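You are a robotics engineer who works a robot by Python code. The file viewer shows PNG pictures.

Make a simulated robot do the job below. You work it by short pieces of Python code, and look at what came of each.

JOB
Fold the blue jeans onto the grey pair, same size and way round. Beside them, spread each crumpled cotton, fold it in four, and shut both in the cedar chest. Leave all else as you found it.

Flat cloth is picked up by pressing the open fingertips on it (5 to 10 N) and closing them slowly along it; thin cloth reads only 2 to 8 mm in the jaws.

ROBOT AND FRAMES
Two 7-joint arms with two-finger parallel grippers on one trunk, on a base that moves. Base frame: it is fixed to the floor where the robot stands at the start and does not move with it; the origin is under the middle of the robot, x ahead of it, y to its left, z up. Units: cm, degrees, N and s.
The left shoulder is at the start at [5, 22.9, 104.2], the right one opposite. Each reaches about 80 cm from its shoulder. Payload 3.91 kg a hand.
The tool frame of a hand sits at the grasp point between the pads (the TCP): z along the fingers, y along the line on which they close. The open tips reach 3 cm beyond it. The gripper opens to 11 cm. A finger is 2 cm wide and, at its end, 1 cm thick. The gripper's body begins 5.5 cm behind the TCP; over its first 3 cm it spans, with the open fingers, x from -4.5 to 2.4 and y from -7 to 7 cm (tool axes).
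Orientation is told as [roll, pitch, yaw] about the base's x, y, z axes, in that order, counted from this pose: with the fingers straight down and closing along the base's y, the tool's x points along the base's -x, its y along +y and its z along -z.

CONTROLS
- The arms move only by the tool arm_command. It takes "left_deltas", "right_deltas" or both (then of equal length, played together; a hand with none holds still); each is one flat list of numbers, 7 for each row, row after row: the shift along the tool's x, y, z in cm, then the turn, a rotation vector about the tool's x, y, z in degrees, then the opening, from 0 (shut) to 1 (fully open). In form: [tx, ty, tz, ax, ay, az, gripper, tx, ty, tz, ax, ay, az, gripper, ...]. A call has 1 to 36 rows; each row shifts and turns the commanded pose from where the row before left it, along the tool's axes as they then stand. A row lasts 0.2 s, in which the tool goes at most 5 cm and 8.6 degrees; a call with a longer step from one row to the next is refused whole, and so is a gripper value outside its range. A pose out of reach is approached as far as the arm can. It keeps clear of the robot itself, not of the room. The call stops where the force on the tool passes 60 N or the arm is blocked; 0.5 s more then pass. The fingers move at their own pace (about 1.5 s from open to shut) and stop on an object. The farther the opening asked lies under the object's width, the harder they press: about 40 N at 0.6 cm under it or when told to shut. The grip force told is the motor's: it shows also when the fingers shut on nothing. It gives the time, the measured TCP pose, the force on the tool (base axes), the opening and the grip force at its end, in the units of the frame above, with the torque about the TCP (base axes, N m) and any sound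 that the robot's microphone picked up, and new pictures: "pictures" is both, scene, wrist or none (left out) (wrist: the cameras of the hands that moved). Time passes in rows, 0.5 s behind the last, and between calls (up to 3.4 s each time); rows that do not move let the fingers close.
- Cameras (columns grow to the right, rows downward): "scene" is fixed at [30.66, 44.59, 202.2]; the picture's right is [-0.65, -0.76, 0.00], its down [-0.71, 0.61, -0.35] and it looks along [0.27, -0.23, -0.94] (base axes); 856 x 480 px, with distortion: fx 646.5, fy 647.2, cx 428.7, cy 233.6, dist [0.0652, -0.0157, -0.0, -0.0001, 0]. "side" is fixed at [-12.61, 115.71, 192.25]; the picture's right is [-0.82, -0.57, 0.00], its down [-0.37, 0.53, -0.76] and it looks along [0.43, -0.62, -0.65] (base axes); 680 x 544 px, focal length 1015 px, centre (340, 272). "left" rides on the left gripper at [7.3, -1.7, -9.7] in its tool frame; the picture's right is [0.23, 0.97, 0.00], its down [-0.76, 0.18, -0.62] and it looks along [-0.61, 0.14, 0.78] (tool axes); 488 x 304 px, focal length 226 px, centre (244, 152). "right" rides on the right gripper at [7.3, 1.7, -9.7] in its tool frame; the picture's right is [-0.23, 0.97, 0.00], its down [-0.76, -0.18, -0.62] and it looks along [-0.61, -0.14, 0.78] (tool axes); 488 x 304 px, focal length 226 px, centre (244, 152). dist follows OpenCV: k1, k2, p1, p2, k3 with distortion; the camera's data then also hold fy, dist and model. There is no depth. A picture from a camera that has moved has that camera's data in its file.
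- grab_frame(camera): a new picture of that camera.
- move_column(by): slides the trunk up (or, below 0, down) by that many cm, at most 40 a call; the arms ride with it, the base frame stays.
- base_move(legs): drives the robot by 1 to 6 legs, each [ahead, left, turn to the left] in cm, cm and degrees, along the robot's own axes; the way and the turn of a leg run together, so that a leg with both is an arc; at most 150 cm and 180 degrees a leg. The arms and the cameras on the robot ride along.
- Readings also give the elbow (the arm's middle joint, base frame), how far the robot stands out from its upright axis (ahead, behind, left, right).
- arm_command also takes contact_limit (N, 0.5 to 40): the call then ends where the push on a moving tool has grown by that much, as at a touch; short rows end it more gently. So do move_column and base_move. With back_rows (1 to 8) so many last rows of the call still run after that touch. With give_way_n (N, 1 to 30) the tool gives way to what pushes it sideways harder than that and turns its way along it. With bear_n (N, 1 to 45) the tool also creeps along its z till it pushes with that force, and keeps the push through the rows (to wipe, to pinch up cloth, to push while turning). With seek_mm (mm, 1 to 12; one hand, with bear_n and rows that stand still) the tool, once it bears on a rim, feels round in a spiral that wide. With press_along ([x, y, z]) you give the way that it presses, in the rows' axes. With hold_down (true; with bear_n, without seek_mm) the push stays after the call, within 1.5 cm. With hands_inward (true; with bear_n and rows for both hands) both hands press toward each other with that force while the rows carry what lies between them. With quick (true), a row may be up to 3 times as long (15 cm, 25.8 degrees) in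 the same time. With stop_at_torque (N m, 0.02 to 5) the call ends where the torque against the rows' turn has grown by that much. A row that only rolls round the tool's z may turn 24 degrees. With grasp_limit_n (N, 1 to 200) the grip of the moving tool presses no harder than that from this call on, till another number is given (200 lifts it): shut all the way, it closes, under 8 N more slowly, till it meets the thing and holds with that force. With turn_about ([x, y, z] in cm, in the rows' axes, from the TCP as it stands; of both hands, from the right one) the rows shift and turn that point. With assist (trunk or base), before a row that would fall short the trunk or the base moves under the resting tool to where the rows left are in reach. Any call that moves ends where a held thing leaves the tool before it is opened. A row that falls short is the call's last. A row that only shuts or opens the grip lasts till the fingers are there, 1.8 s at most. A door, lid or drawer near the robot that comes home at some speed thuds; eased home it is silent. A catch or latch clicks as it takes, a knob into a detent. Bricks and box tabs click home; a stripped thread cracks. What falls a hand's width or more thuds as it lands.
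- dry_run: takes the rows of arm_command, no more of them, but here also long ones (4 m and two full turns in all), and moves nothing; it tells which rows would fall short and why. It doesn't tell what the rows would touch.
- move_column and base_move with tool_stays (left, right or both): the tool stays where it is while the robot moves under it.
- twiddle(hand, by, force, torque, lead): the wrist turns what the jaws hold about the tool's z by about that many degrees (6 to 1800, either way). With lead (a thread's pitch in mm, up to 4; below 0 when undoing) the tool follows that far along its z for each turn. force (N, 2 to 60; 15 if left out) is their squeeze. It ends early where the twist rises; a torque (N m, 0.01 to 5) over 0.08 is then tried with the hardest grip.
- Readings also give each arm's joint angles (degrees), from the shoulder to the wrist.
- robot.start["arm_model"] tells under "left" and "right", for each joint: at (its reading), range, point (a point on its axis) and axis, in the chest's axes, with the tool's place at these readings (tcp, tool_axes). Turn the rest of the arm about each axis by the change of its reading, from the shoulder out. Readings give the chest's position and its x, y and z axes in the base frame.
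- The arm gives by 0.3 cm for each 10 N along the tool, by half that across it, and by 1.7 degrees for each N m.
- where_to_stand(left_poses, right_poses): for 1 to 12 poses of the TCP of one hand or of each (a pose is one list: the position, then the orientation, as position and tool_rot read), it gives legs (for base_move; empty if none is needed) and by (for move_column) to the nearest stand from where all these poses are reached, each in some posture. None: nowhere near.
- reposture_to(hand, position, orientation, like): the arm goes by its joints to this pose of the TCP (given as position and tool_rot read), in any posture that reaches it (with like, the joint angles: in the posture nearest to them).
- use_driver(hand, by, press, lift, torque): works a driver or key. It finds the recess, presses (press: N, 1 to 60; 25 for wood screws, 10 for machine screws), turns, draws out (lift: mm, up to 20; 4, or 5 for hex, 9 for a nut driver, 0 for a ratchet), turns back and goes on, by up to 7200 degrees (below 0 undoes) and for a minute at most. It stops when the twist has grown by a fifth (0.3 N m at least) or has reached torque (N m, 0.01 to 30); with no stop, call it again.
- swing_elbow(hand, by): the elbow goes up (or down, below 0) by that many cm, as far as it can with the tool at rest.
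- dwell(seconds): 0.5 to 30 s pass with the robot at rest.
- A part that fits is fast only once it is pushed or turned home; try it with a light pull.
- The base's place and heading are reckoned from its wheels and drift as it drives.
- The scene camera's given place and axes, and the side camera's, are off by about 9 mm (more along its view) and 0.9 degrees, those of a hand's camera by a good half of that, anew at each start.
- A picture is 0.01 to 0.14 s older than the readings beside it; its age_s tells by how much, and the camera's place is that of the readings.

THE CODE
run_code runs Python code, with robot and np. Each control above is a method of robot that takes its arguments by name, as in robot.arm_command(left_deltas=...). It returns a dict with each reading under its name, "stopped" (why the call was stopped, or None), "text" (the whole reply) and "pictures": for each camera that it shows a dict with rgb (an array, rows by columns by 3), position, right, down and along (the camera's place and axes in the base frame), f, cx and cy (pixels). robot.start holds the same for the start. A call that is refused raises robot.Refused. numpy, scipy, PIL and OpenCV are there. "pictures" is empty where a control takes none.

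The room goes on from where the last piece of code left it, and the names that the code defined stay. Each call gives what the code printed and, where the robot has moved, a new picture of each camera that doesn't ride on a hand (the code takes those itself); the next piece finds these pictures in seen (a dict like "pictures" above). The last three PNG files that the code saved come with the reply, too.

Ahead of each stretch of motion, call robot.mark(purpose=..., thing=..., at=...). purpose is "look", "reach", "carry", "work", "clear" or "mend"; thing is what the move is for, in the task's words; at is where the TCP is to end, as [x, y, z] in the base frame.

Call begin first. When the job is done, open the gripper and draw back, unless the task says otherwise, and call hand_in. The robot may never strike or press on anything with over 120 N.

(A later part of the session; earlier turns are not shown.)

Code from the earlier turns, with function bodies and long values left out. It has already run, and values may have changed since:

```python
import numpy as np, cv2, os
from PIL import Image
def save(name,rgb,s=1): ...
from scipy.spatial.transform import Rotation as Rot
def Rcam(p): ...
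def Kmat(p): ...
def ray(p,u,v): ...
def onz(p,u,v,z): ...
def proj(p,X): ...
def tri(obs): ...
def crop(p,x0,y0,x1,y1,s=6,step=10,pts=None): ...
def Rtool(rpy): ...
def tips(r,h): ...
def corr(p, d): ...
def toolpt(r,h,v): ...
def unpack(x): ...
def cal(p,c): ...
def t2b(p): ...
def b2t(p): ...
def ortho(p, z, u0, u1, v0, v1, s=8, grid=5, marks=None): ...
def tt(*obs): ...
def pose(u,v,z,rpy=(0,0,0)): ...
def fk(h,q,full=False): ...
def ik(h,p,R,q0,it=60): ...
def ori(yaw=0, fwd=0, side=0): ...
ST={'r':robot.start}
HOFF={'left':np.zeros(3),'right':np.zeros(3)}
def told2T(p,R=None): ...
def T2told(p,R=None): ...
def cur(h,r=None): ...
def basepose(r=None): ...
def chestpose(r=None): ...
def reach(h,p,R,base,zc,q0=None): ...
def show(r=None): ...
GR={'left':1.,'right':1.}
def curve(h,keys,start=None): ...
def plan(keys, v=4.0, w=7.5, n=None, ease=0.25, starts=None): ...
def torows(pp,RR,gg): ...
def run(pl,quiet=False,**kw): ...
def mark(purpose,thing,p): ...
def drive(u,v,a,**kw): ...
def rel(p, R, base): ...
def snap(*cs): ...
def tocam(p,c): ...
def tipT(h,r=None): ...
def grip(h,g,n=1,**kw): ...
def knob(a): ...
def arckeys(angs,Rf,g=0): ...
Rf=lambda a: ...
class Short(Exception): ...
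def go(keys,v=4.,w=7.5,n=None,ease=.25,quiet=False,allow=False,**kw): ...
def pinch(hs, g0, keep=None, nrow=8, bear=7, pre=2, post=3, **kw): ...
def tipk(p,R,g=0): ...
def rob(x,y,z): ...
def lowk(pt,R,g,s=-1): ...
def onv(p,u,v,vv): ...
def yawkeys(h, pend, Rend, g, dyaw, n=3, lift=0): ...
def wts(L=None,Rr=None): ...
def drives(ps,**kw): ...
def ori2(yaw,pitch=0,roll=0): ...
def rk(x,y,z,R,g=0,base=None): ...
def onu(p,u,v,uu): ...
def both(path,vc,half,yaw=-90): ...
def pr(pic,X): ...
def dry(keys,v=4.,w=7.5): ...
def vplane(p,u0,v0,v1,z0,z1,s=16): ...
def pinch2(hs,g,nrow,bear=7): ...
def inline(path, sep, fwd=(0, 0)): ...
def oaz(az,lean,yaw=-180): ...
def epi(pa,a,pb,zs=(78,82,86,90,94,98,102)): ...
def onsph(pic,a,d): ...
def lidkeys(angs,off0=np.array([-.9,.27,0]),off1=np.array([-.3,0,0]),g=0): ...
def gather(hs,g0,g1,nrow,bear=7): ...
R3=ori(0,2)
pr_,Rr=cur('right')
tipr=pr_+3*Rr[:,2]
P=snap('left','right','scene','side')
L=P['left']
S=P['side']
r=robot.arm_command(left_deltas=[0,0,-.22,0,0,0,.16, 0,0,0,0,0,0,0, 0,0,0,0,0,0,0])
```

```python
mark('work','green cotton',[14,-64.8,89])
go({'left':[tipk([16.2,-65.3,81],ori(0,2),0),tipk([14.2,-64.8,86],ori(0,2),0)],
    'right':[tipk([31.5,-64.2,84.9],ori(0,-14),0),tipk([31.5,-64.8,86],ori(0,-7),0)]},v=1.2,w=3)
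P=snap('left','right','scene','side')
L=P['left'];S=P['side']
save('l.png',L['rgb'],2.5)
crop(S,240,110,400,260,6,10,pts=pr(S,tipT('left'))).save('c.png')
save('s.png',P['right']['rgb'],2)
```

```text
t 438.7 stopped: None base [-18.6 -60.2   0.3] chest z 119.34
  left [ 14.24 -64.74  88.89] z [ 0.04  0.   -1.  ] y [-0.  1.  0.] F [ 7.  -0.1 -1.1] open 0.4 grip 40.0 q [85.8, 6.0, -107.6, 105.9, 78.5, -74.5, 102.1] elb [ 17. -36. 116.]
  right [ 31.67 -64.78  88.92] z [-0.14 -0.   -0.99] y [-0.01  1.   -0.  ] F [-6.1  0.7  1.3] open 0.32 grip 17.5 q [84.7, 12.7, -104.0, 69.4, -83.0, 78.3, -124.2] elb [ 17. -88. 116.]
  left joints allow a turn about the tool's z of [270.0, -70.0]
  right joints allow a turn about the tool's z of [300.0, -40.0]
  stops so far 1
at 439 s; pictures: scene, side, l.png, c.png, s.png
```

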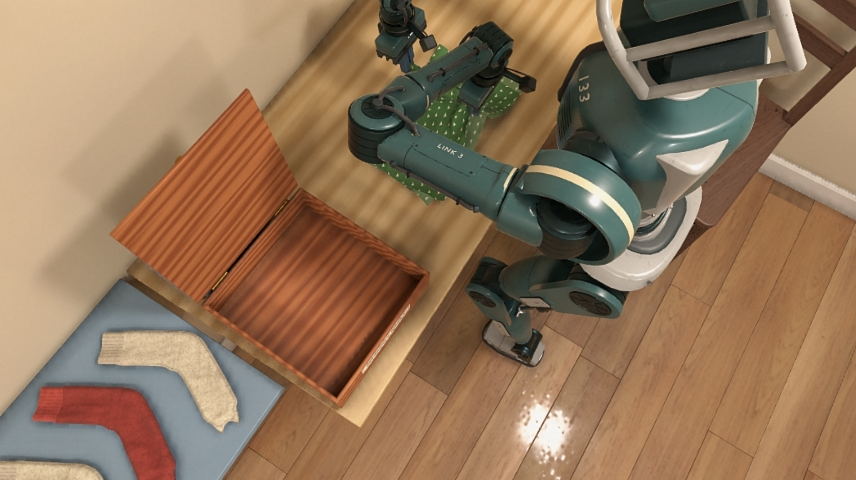

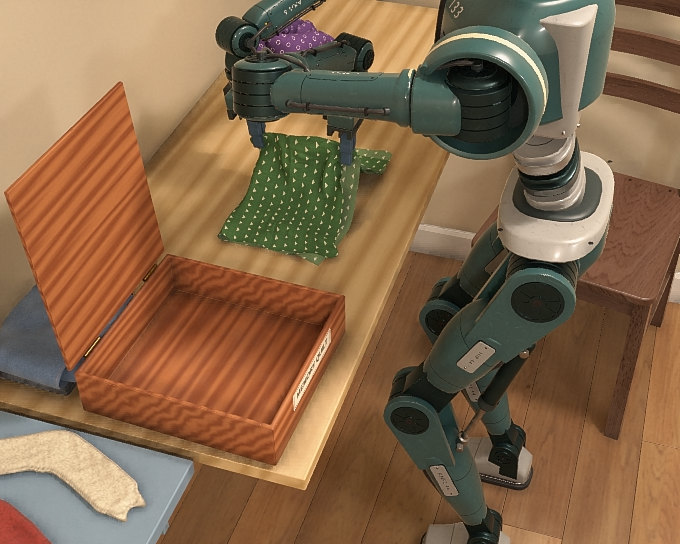

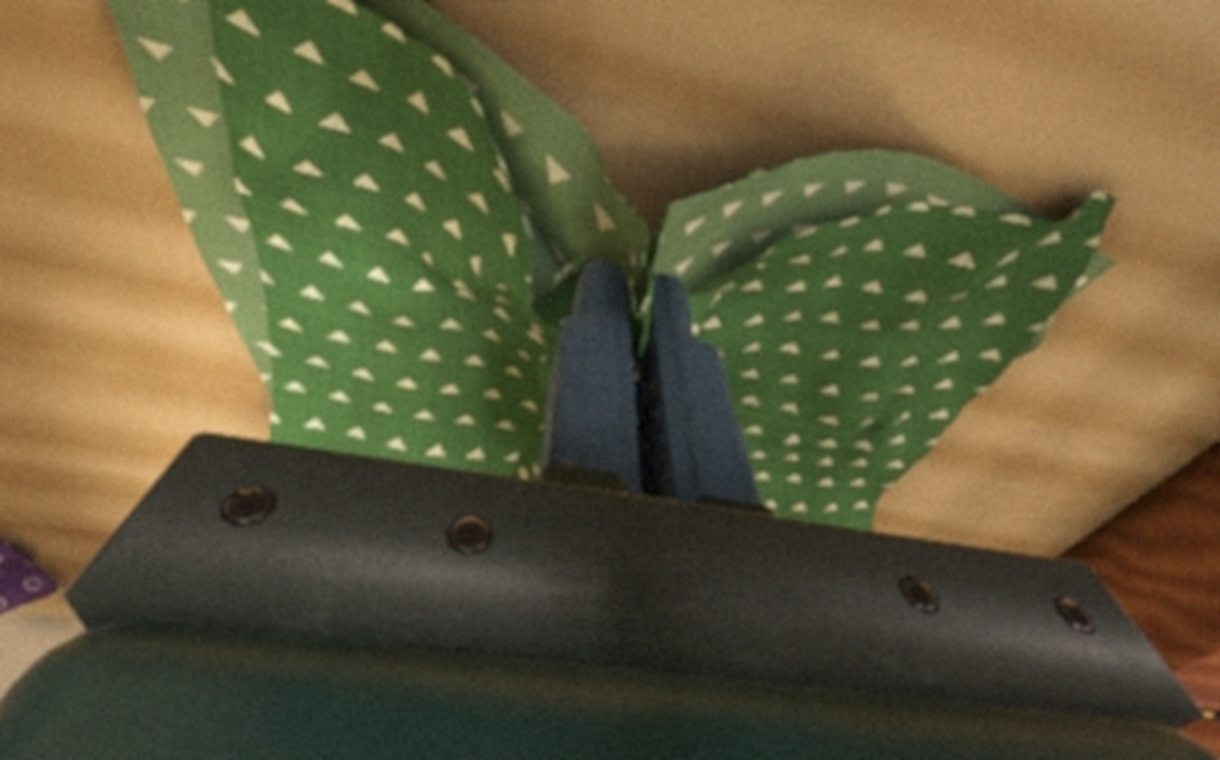

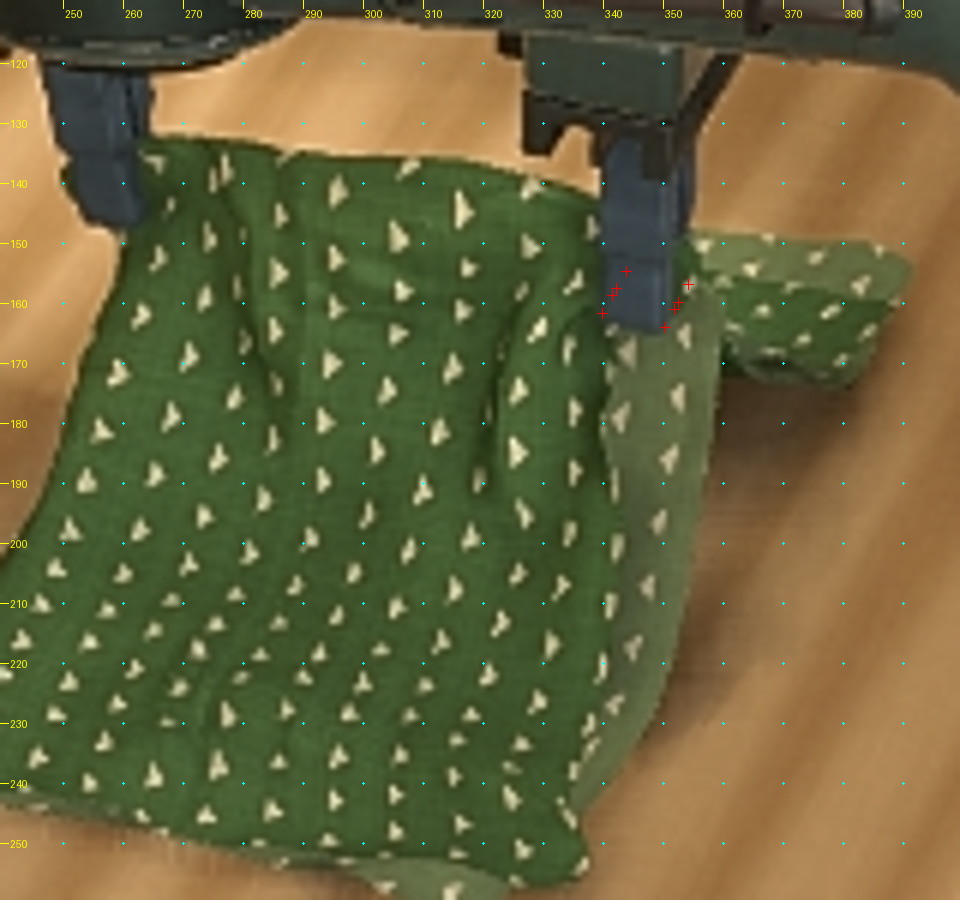

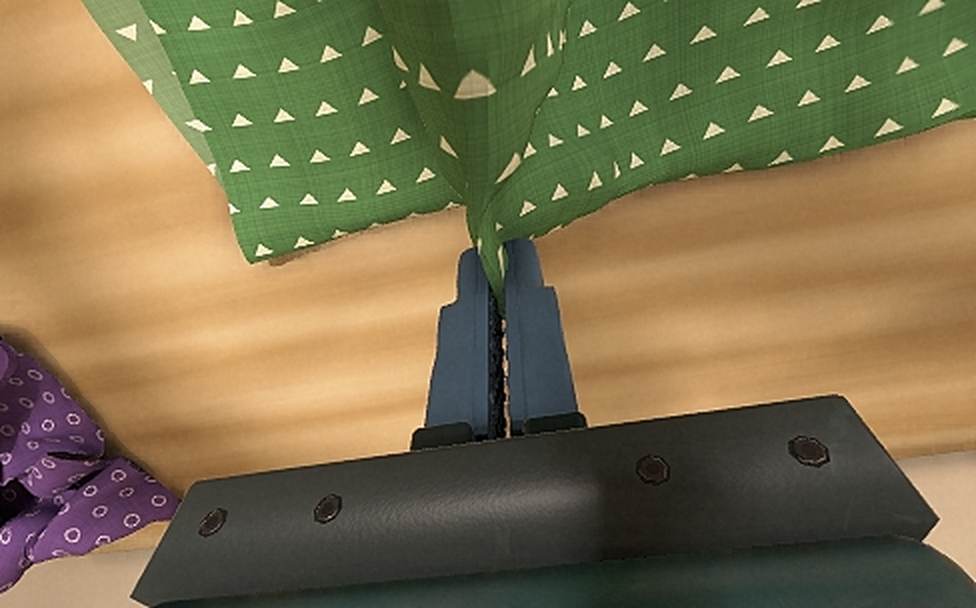

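```python
mark('work','green cotton',[14.5,-64.8,108])
def pairk(uc,vc,z,yaw,sep=16.4,fl=4,fr=-8,fwd=0,dz=0,g=0):
    # two hands in line on a ridge; yaw 0: left near, right far; yaw -90: left on the left
    Q=Rot.from_euler('z',yaw,degrees=True).as_matrix();Ly=Rot.from_euler('y',-fwd,degrees=True).as_matrix()
    c=np.array([uc,vc,z],float)
    return (tipk(c+Q@[-sep/2,0,0]+[0,0,dz],Ly@Q@ori(0,fl),g),tipk(c+Q@[sep/2,0,0],Ly@Q@ori(0,fr),g))
def pairs(L): 
    K=[pairk(*a) if not isinstance(a,dict) else pairk(**a) for a in L]
    return {'left':[k[0] for k in K],'right':[k[1] for k in K]}
go(pairs([(23,-64.8,88,0,16.5),(23,-64.8,96,0,16.4),(23,-64.8,105,0,16.4)]),v=2,w=3)
P=snap('left','right','scene','side')
L=P['left'];S=P['side']
save('l.png',L['rgb'],2)
crop(S,220,20,420,240,4,20,pts=pr(S,tipT('left'))).save('c.png')
save('s.png',P['right']['rgb'],2)
```

```text
t 441.7 stopped: None base [-18.6 -60.2   0.3] chest z 119.26
  left [ 14.45 -64.84 108.  ] z [ 0.07  0.   -1.  ] y [-0.  1.  0.] F [ 3.8  0.1 -0.8] open 0.4 grip 40.2 q [103.5, 8.5, -87.7, 108.7, 100.0, -90.4, 100.2] elb [ 16. -34. 127.]
  right [ 31.55 -64.81 107.96] z [-0.13  0.   -0.99] y [0. 1. 0.] F [-3.1  0.3  0.4] open 0.32 grip 16.3 q [101.5, 15.1, -93.9, 73.0, -72.7, 96.2, -121.4] elb [ 16. -89. 125.]
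  left joints allow a turn about the tool's z of [270.0, -110.0]
  right joints allow a turn about the tool's z of [310.0, -50.0]
  stops so far 1
at 442 s; pictures: scene, side, l.png, c.png, s.png
```

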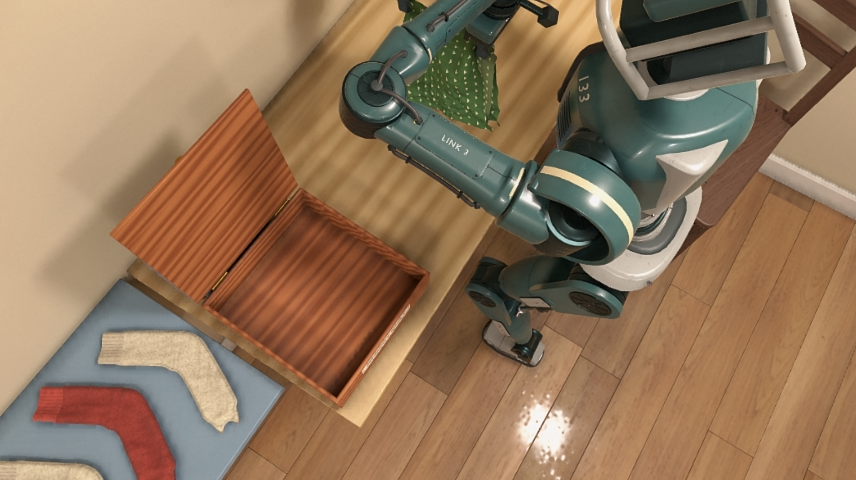

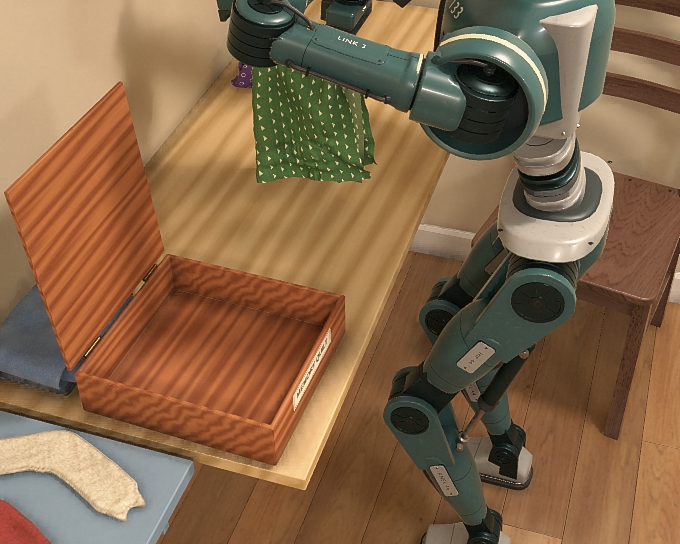

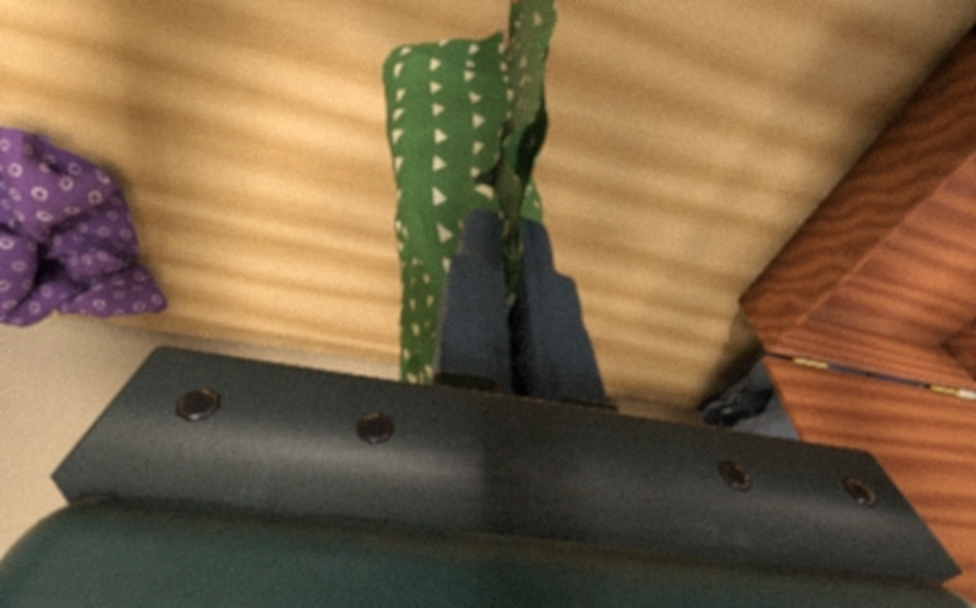

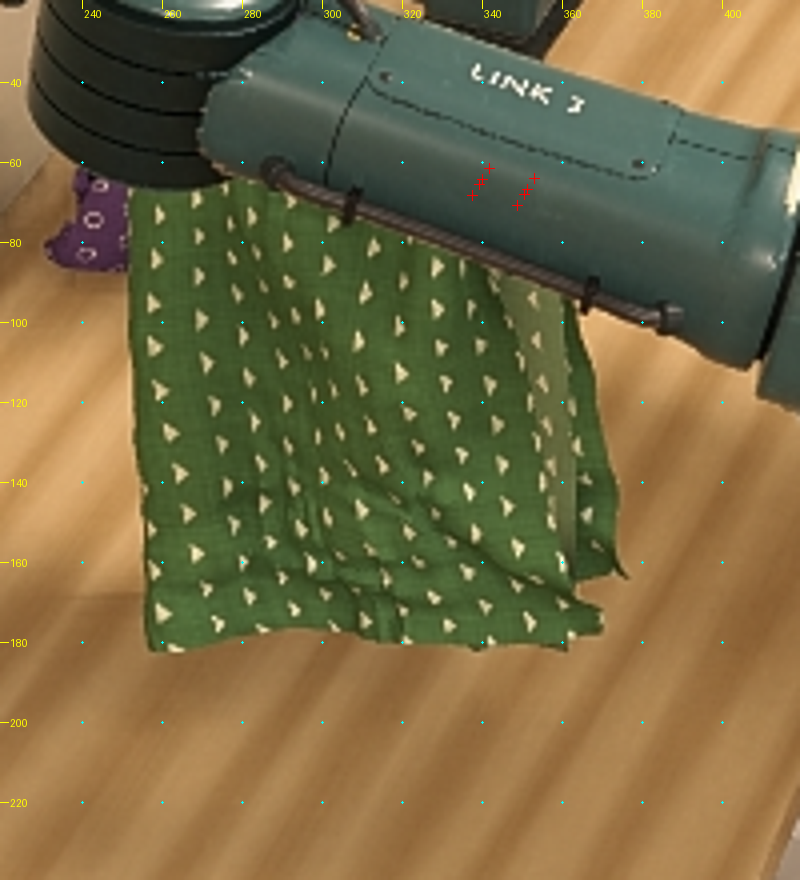

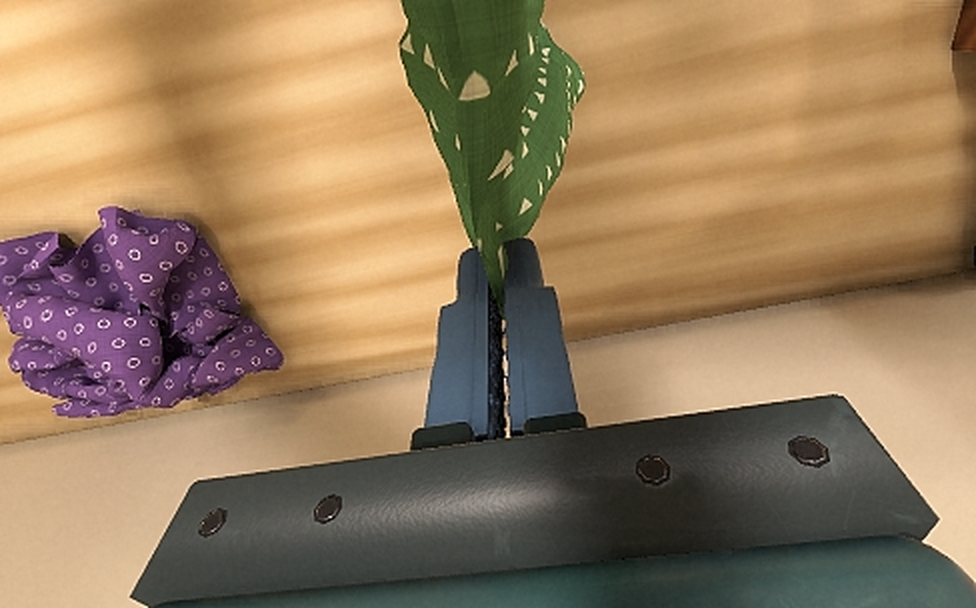

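```python
mark('carry','green cotton',[22,-60,116])
K=pairs([dict(uc=23,vc=-64,z=107.5,yaw=-15,sep=16.2),dict(uc=22.5,vc=-62.5,z=111,yaw=-45,sep=16.2,fwd=4),dict(uc=22,vc=-61,z=113,yaw=-75,sep=16.2,fwd=10),dict(uc=22,vc=-60.2,z=113.5,yaw=-90,sep=16.2,fwd=14)])
print(dry(K)['text'])
go(K,v=2,w=4.5)
P=snap('left','right','scene','side')
L=P['left'];S=P['side']
save('l.png',L['rgb'],2)
save('s.png',P['right']['rgb'],2)
```

```text
17 every row is in reach
every row is in reach
t 448.1 stopped: None base [-18.6 -60.2   0.3] chest z 119.3
  left [ 21.36 -51.94 116.36] z [ 0.24 -0.07 -0.97] y [ 0.97 -0.    0.24] F [ 0.1 -0.   0. ] open 0.4 grip 39.4 q [103.1, 33.2, -74.3, 114.1, 96.7, -100.0, -8.7] elb [ 12. -22. 126.]
  right [ 21.38 -68.72 116.42] z [ 0.24  0.14 -0.96] y [ 0.97 -0.    0.24] F [0.6 0.5 0. ] open 0.32 grip 17.4 q [122.7, 37.0, -96.6, 115.5, -72.7, 80.3, -12.5] elb [   9. -100.  133.]
  left joints allow a turn about the tool's z of [160.0, -180.0]
  right joints allow a turn about the tool's z of [210.0, -160.0]
  stops so far 1
at 448 s; pictures: scene, side, l.png, s.png
```

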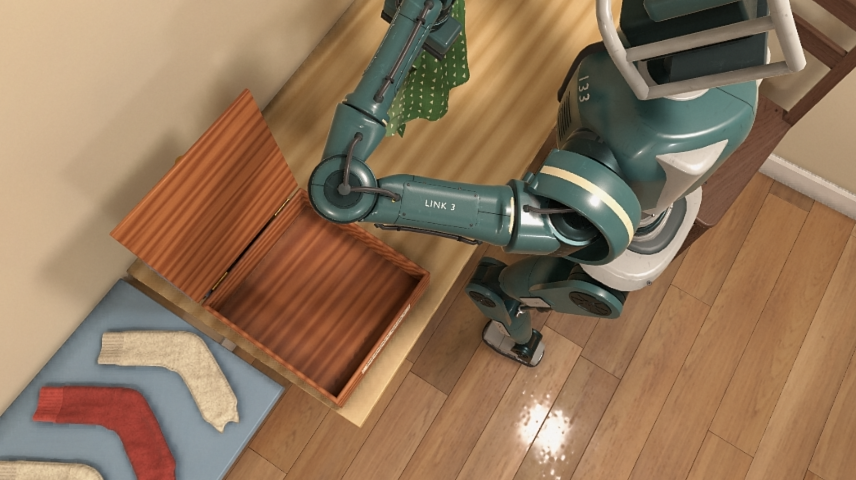

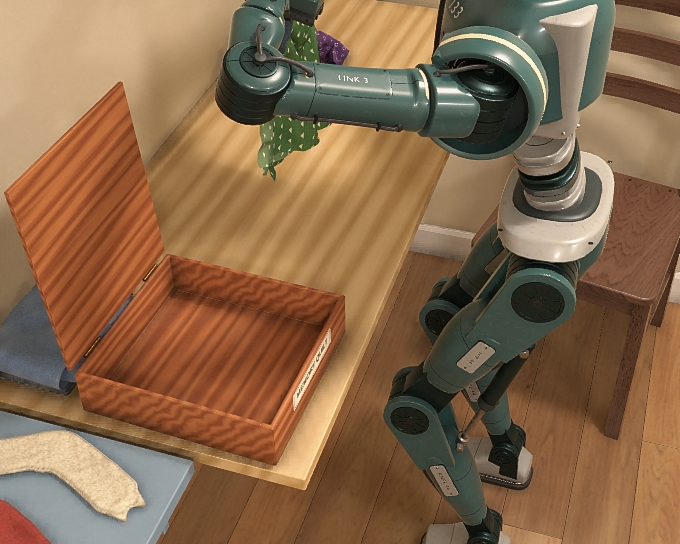

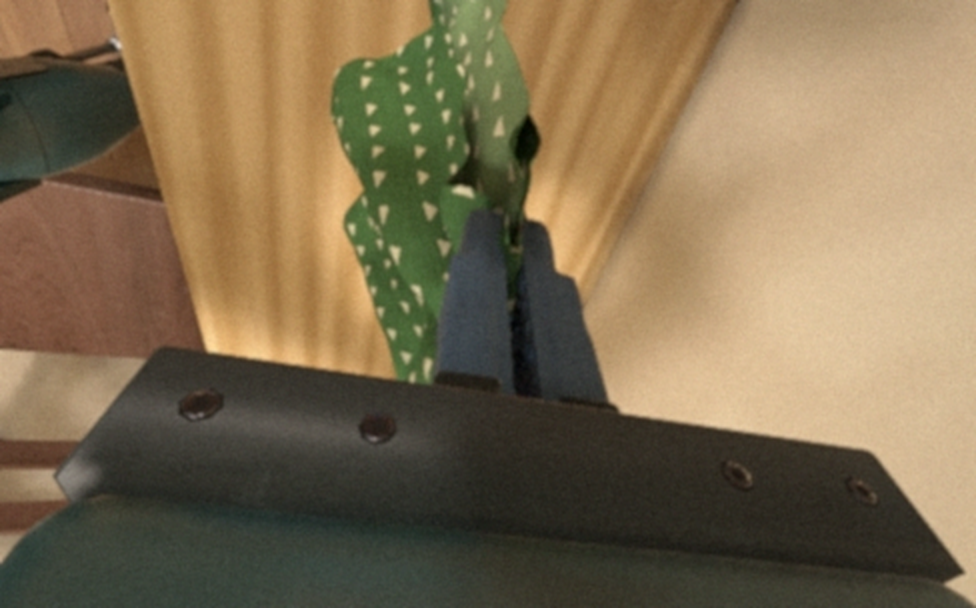

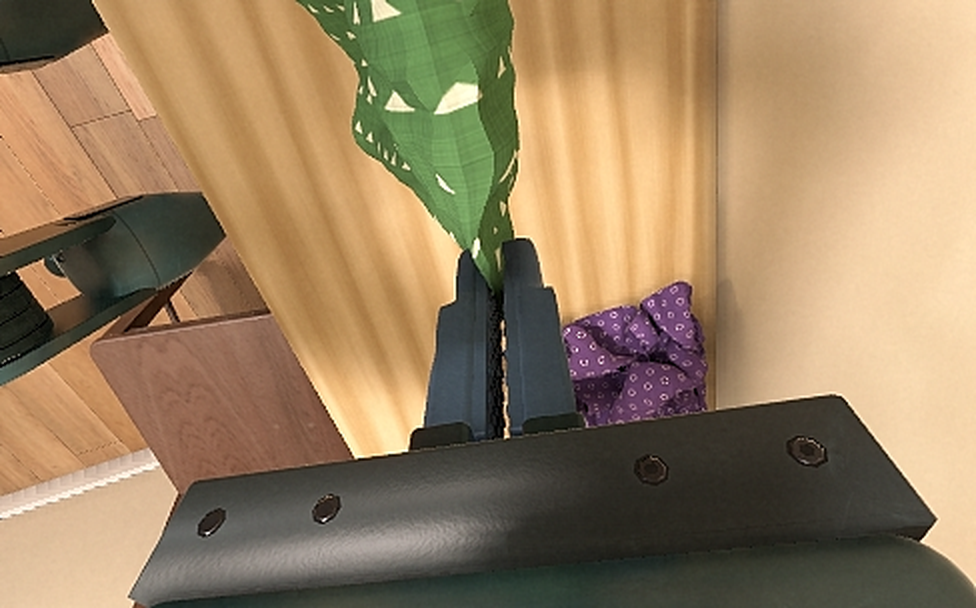

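```python
LD=[(27,108,24),(30,103.6,30),(31.8,102.3,32),(30.5,99.8,31),(24,93,26),(16,85.2,18),(11.8,81.3,13),(9.8,79.7,10)]
def ldk(path,vc,du=0,sep=16.6,fl=2,fr=-3,yaw=-92,g=0):
    return pairs([dict(uc=u+du,vc=vc+(0 if yaw==-90 else -(u-20)*.035),z=z,yaw=yaw,sep=sep,fwd=f,fl=fl,fr=fr,g=g) for u,z,f in path])
for du in (0,2.4,5):
    for vc in (-60.2,-57):
        print(du,vc,end=' ');dry(ldk(LD,vc,du))
```

```text
0 -60.2 16 every row is in reach
0 -57 16 every row is in reach
2.4 -60.2 16 every row is in reach
2.4 -57 16 every row is in reach
5 -60.2 17 every row is in reach
5 -57 17 every row is in reach
at 448 s; pictures: scene, side
```

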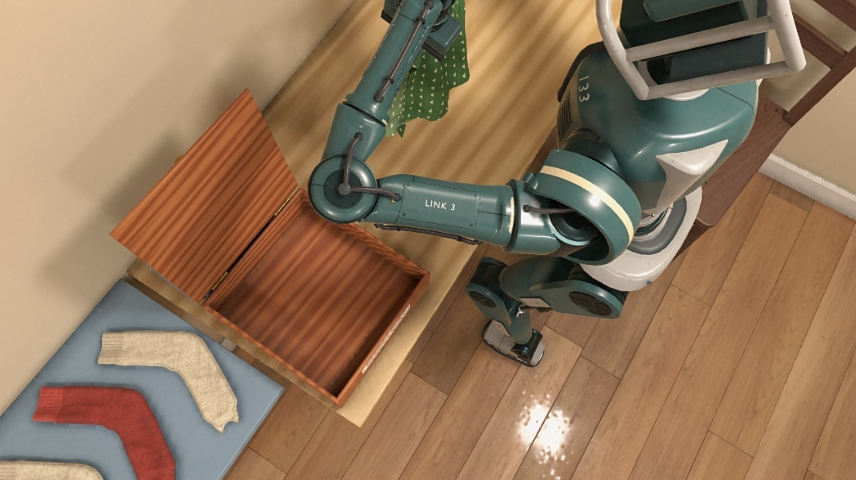

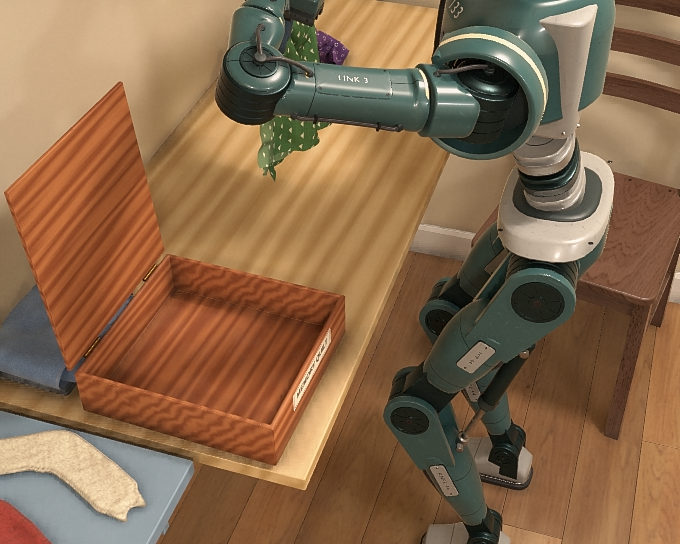

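```python
mark('carry','green cotton',[20.5,-17.5,116.4])
drive(-19.6,-17.5,0.3)
P=snap('left','right','scene','side')
L=P['left'];S=P['side'];Rc=P['right']
CH=np.array([(5.4,-1.6,85.4),(4.4,-28.9,85.4),(34.8,-2.6,85.4),(33.9,-29.9,85.4)])
crop(L,0,0,488,304,2,40,pts=pr(L,CH)).save('l.png')
crop(Rc,0,0,488,304,2,40,pts=pr(Rc,CH)).save('s.png')
tp=np.vstack([tipT('left'),tipT('right')])
print(pr(S,tp.mean(0)),pr(P['scene'],tp.mean(0)))
im1=crop(S,0,150,360,480,3,40,pts=pr(S,np.vstack([tp,CH])));im2=crop(P['scene'],120,90,480,420,3,40,pts=pr(P['scene'],np.vstack([tp,CH])))
W=Image.new('RGB',(im1.width*2,im1.height));W.paste(im1,(0,0));W.paste(im2,(im1.width,0));W.save('c.png')
```

```text
t 452.5 stopped: None base [-19.6 -18.1   0.3] chest z 119.32
  left [ 20.42  -9.87 116.39] z [ 0.24 -0.07 -0.97] y [ 0.97 -0.01  0.24] F [ 0.1 -0.2  0. ] open 0.4 grip 40.2 q [103.1, 33.3, -74.2, 114.1, 96.7, -100.0, -9.1] elb [ 11.  21. 126.]
  right [ 20.44 -26.68 116.41] z [ 0.24  0.14 -0.96] y [ 0.97 -0.    0.24] F [0.3 0.5 0.2] open 0.32 grip 17.0 q [122.7, 37.0, -96.6, 115.4, -72.7, 80.3, -12.5] elb [  8. -58. 133.]
  stops so far 1
[193.43539149 169.03717226] [291.20667055 218.21885363]
at 454 s; pictures: scene, side, l.png, s.png
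```

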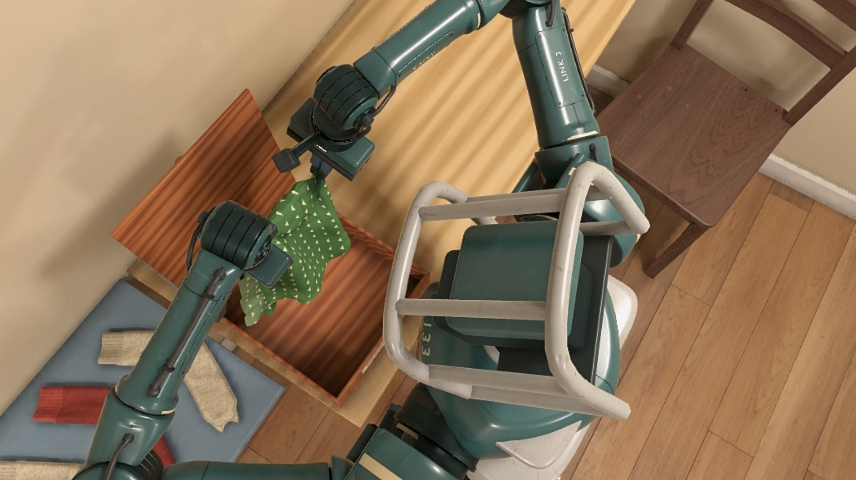

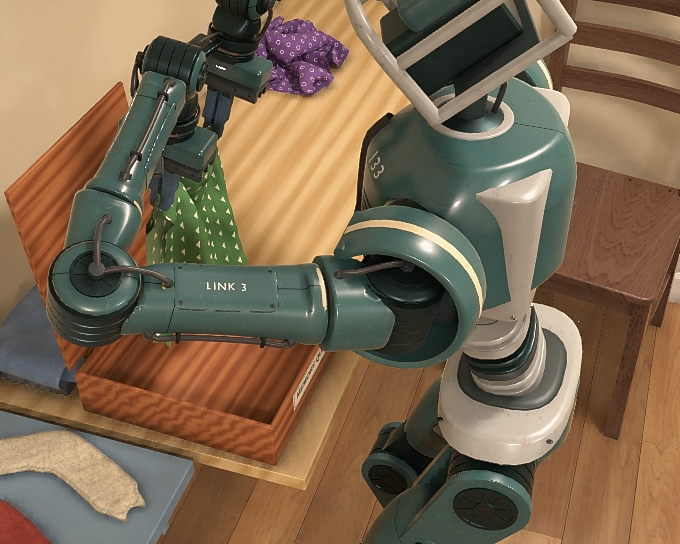

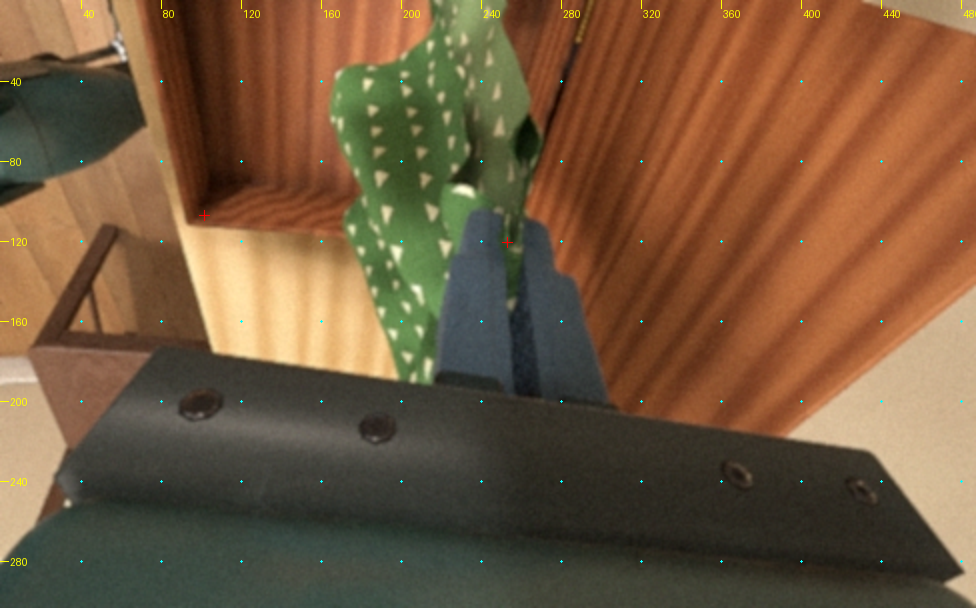

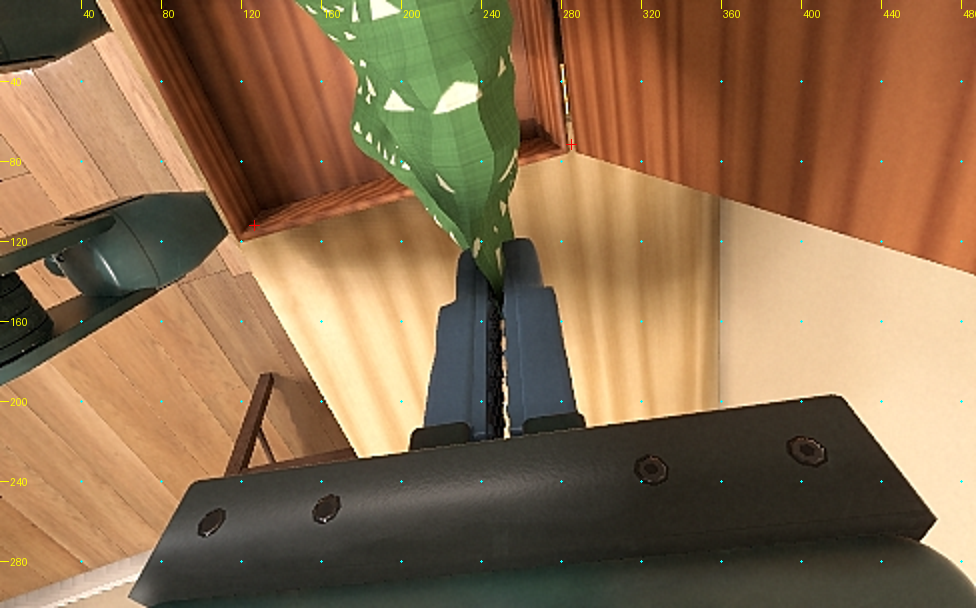

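```python
P=snap('left','right','scene','side')
L=P['left'];S=P['side'];Rc=P['right'];C=P['scene']
crop(S,130,70,270,230,6,10,pts=pr(S,tp)).save('c.png')
crop(C,225,130,365,340,5,10,pts=pr(C,np.vstack([tp,CH]))).save('l.png')
ortho(Rc,85.4,0,40,-36,-16,26,2,marks=CH).save('s.png')
```

```text
at 454 s; pictures: c.png, l.png, s.png
```

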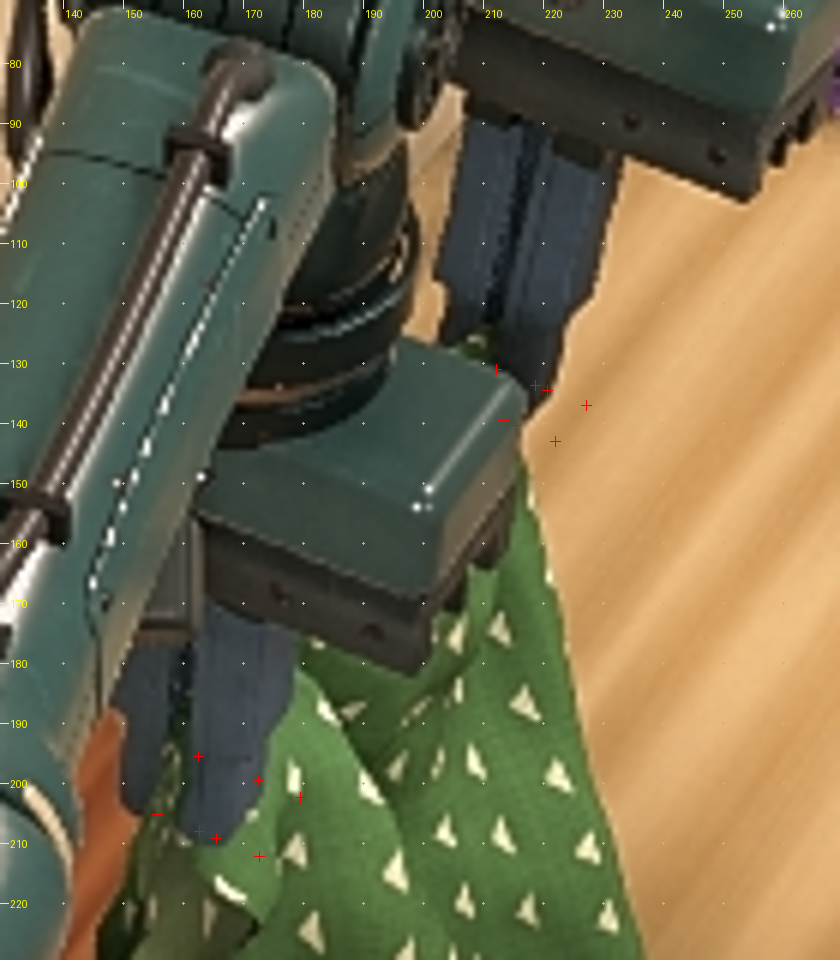

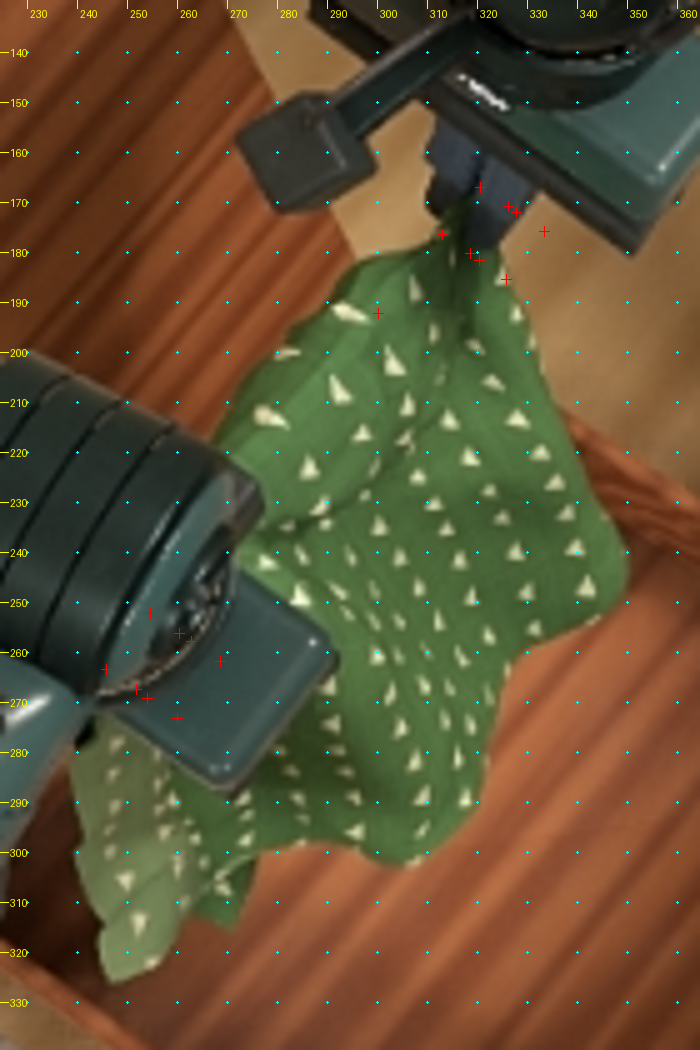

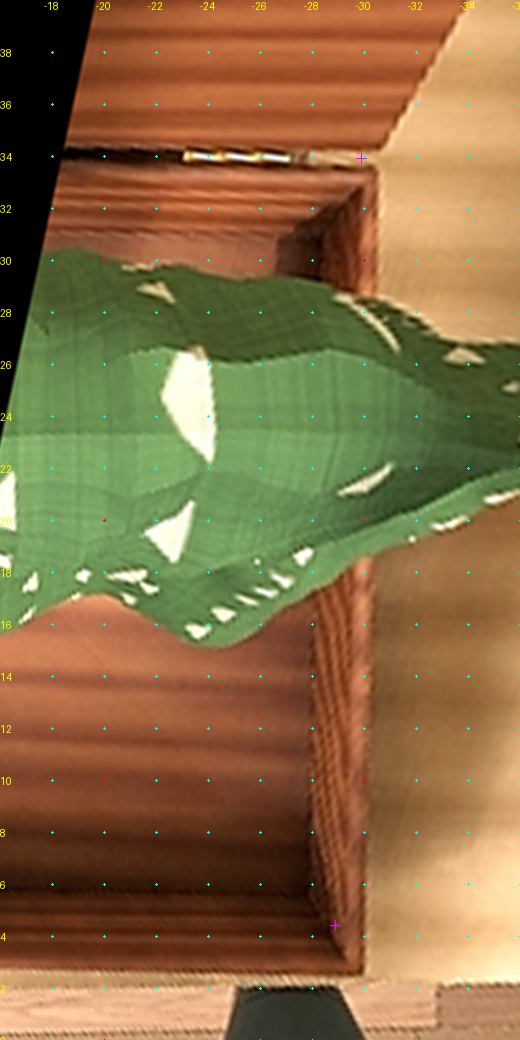

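```python
HOFF['left']=HOFF['left']+np.array([.85,.1,0]);HOFF['right']=HOFF['right']+np.array([.85,.1,0])
P=snap('left','right','scene','side')
L=P['left'];S=P['side'];Rc=P['right'];C=P['scene']
tp=np.vstack([tipT('left'),tipT('right')])
for a in ((247,325),(271,314),(305,303),(349,247),(325,260)):
    print(a,epi(C,a,S,zs=(86,88,90,92,94)))
crop(S,130,230,270,370,6,10).save('c.png')
crop(L,140,0,300,140,6,10).save('l.png')
for a in ((247,325),(271,314),(305,303),(349,247),(325,260)):
    print(a,epi(C,a,L,zs=(86,88,90,92,94)))
show()
```

```text
(247, 325) [(86, [26.1, -3.4, 86.0], [138.0, 378.0]), (88, [25.5, -3.3, 88.0], [140.0, 370.0]), (90, [24.8, -3.2, 90.0], [143.0, 362.0]), (92, [24.1, -3.2, 92.0], [145.0, 353.0]), (94, [23.4, -3.1, 94.0], [147.0, 344.0])]
(271, 314) [(86, [23.7, -7.3, 86.0], [165.0, 363.0]), (88, [23.1, -7.2, 88.0], [167.0, 355.0]), (90, [22.5, -7.0, 90.0], [169.0, 347.0]), (92, [21.8, -6.8, 92.0], [171.0, 339.0]), (94, [21.2, -6.7, 94.0], [173.0, 330.0])]
(305, 303) [(86, [19.8, -12.3, 86.0], [204.0, 346.0]), (88, [19.2, -12.0, 88.0], [206.0, 338.0]), (90, [18.6, -11.8, 90.0], [208.0, 330.0]), (92, [18.1, -11.5, 92.0], [209.0, 322.0]), (94, [17.5, -11.3, 94.0], [211.0, 314.0])]
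(349, 247) [(86, [19.2, -25.5, 86.0], [242.0, 290.0]), (88, [18.6, -25.0, 88.0], [243.0, 283.0]), (90, [18.1, -24.6, 90.0], [245.0, 276.0]), (92, [17.5, -24.1, 92.0], [246.0, 268.0]), (94, [16.9, -23.6, 94.0], [247.0, 261.0])]
(325, 260) [(86, [21.5, -21.0, 86.0], [217.0, 305.0]), (88, [20.9, -20.6, 88.0], [218.0, 298.0]), (90, [20.3, -20.2, 90.0], [220.0, 291.0]), (92, [19.7, -19.8, 92.0], [221.0, 283.0]), (94, [19.1, -19.4, 94.0], [223.0, 276.0])]
(247, 325) [(86, [26.1, -3.4, 86.0], [243.0, -39.0]), (88, [25.5, -3.3, 88.0], [242.0, -40.0]), (90, [24.8, -3.2, 90.0], [240.0, -40.0]), (92, [24.1, -3.2, 92.0], [239.0, -41.0]), (94, [23.4, -3.1, 94.0], [236.0, -42.0])]
(271, 314) [(86, [23.7, -7.3, 86.0], [221.0, -9.0]), (88, [23.1, -7.2, 88.0], [219.0, -8.0]), (90, [22.5, -7.0, 90.0], [217.0, -8.0]), (92, [21.8, -6.8, 92.0], [214.0, -7.0]), (94, [21.2, -6.7, 94.0], [211.0, -6.0])]
(305, 303) [(86, [19.8, -12.3, 86.0], [191.0, 24.0]), (88, [19.2, -12.0, 88.0], [187.0, 25.0]), (90, [18.6, -11.8, 90.0], [184.0, 27.0]), (92, [18.1, -11.5, 92.0], [180.0, 29.0]), (94, [17.5, -11.3, 94.0], [176.0, 31.0])]
(349, 247) [(86, [19.2, -25.5, 86.0], [183.0, 100.0]), (88, [18.6, -25.0, 88.0], [180.0, 103.0]), (90, [18.1, -24.6, 90.0], [177.0, 107.0]), (92, [17.5, -24.1, 92.0], [174.0, 111.0]), (94, [16.9, -23.6, 94.0], [170.0, 115.0])]
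(325, 260) [(86, [21.5, -21.0, 86.0], [197.0, 79.0]), (88, [20.9, -20.6, 88.0], [195.0, 82.0]), (90, [20.3, -20.2, 90.0], [192.0, 85.0]), (92, [19.7, -19.8, 92.0], [189.0, 88.0]), (94, [19.1, -19.4, 94.0], [186.0, 92.0])]
t 452.5 stopped: None base [-19.6 -18.1   0.3] chest z 119.32
  left [ 21.27  -9.77 116.39] z [ 0.24 -0.07 -0.97] y [ 0.97 -0.01  0.24] F [ 0.1 -0.2  0. ] open 0.4 grip 40.2 q [103.1, 33.3, -74.2, 114.1, 96.7, -100.0, -9.1] elb [ 11.  21. 126.]
  right [ 21.29 -26.58 116.41] z [ 0.24  0.14 -0.96] y [ 0.97 -0.    0.24] F [0.3 0.5 0.2] open 0.32 grip 17.0 q [122.7, 37.0, -96.6, 115.4, -72.7, 80.3, -12.5] elb [  8. -58. 133.]
  stops so far 1
at 454 s; pictures: c.png, l.png
```

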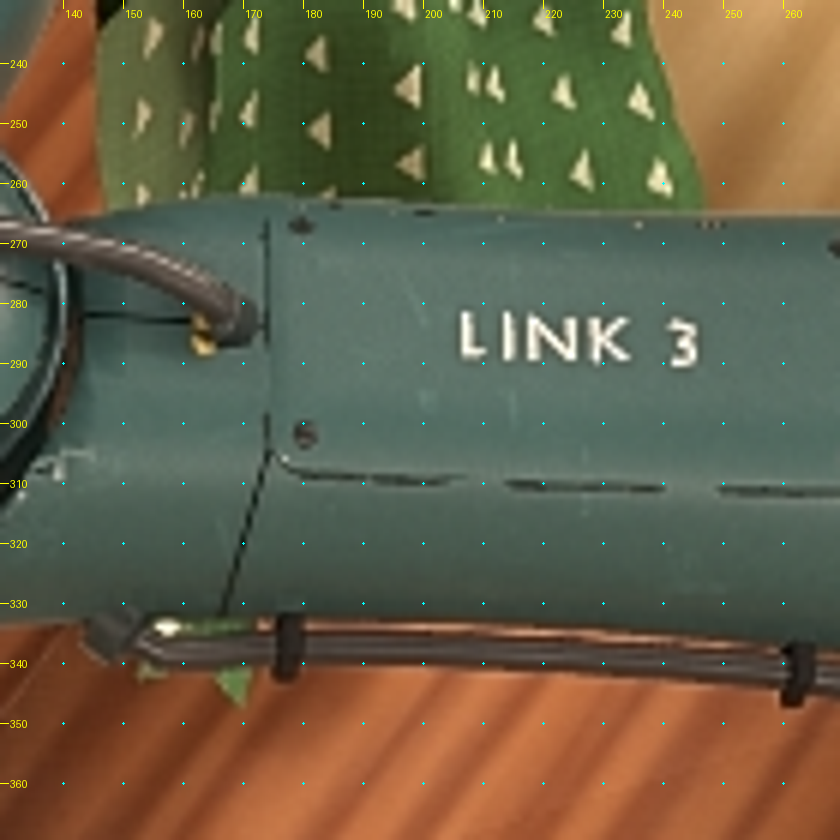

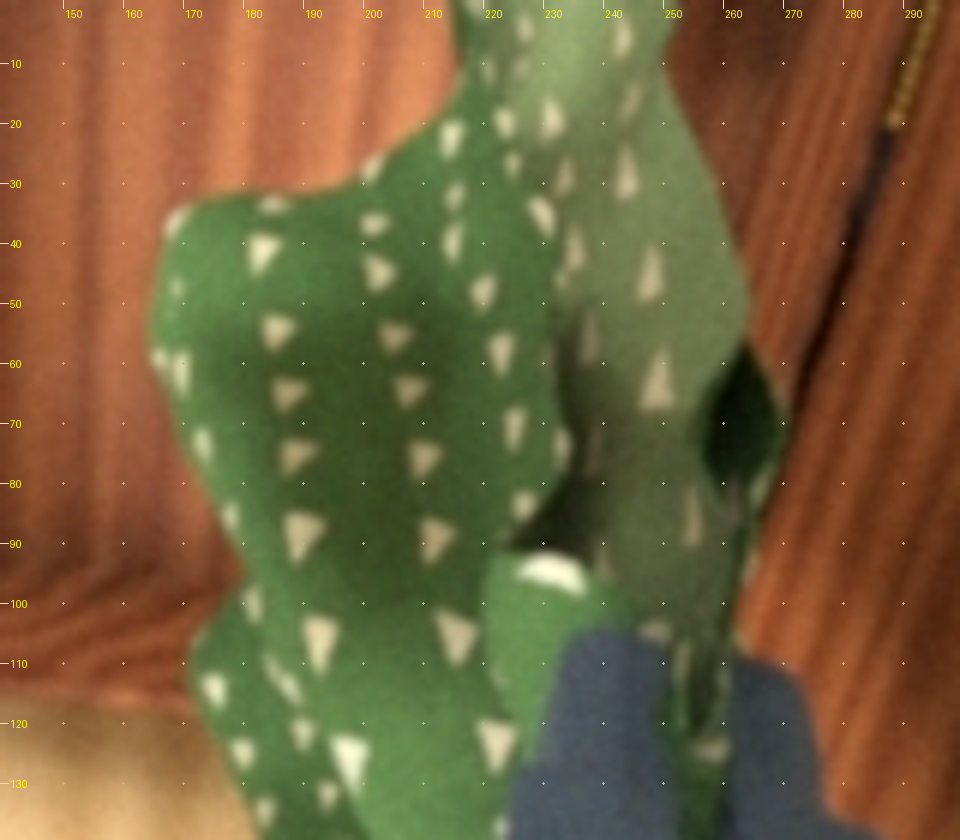

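```python
mark('carry','green cotton',[30.6,-17.8,105.3])
K=pairs([dict(uc=25,vc=-18,z=108.5,yaw=-91,sep=16.4,fwd=20,fl=3,fr=-5),dict(uc=28.8,vc=-17.8,z=104.3,yaw=-92,sep=16.6,fwd=26,fl=1,fr=-2),dict(uc=31.8,vc=-17.8,z=102.8,yaw=-92,sep=16.7,fwd=28,fl=1,fr=-2)])
go(K,v=1.3,w=3,ease=.4)
P=snap('left','right','scene','side')
L=P['left'];S=P['side'];Rc=P['right'];C=P['scene']
tp=np.vstack([tipT('left'),tipT('right')])
crop(C,170,120,380,370,4,20,pts=pr(C,np.vstack([tp,CH]))).save('c.png')
save('l.png',L['rgb'],2);save('s.png',Rc['rgb'],2)
```

```text
t 457.6 stopped: None base [-19.6 -18.1   0.3] chest z 119.28
  left [ 30.61  -9.35 105.47] z [ 0.46 -0.02 -0.89] y [ 0.89 -0.03  0.46] F [ 0.1 -0.8 -0.3] open 0.4 grip 40.1 q [91.9, 32.7, -86.6, 110.3, 66.4, -86.5, -15.0] elb [ 12.  20. 120.]
  right [ 30.13 -26.2  105.42] z [ 0.47  0.04 -0.88] y [ 0.88 -0.03  0.47] F [0.3 1.1 0.4] open 0.32 grip 16.8 q [112.3, 30.0, -110.0, 111.5, -103.3, 68.9, -3.3] elb [ 12. -54. 129.]
  left joints allow a turn about the tool's z of [160.0, -210.0]
  right joints allow a turn about the tool's z of [180.0, -170.0]
  stops so far 1
at 458 s; pictures: scene, side, c.png, l.png, s.png
```

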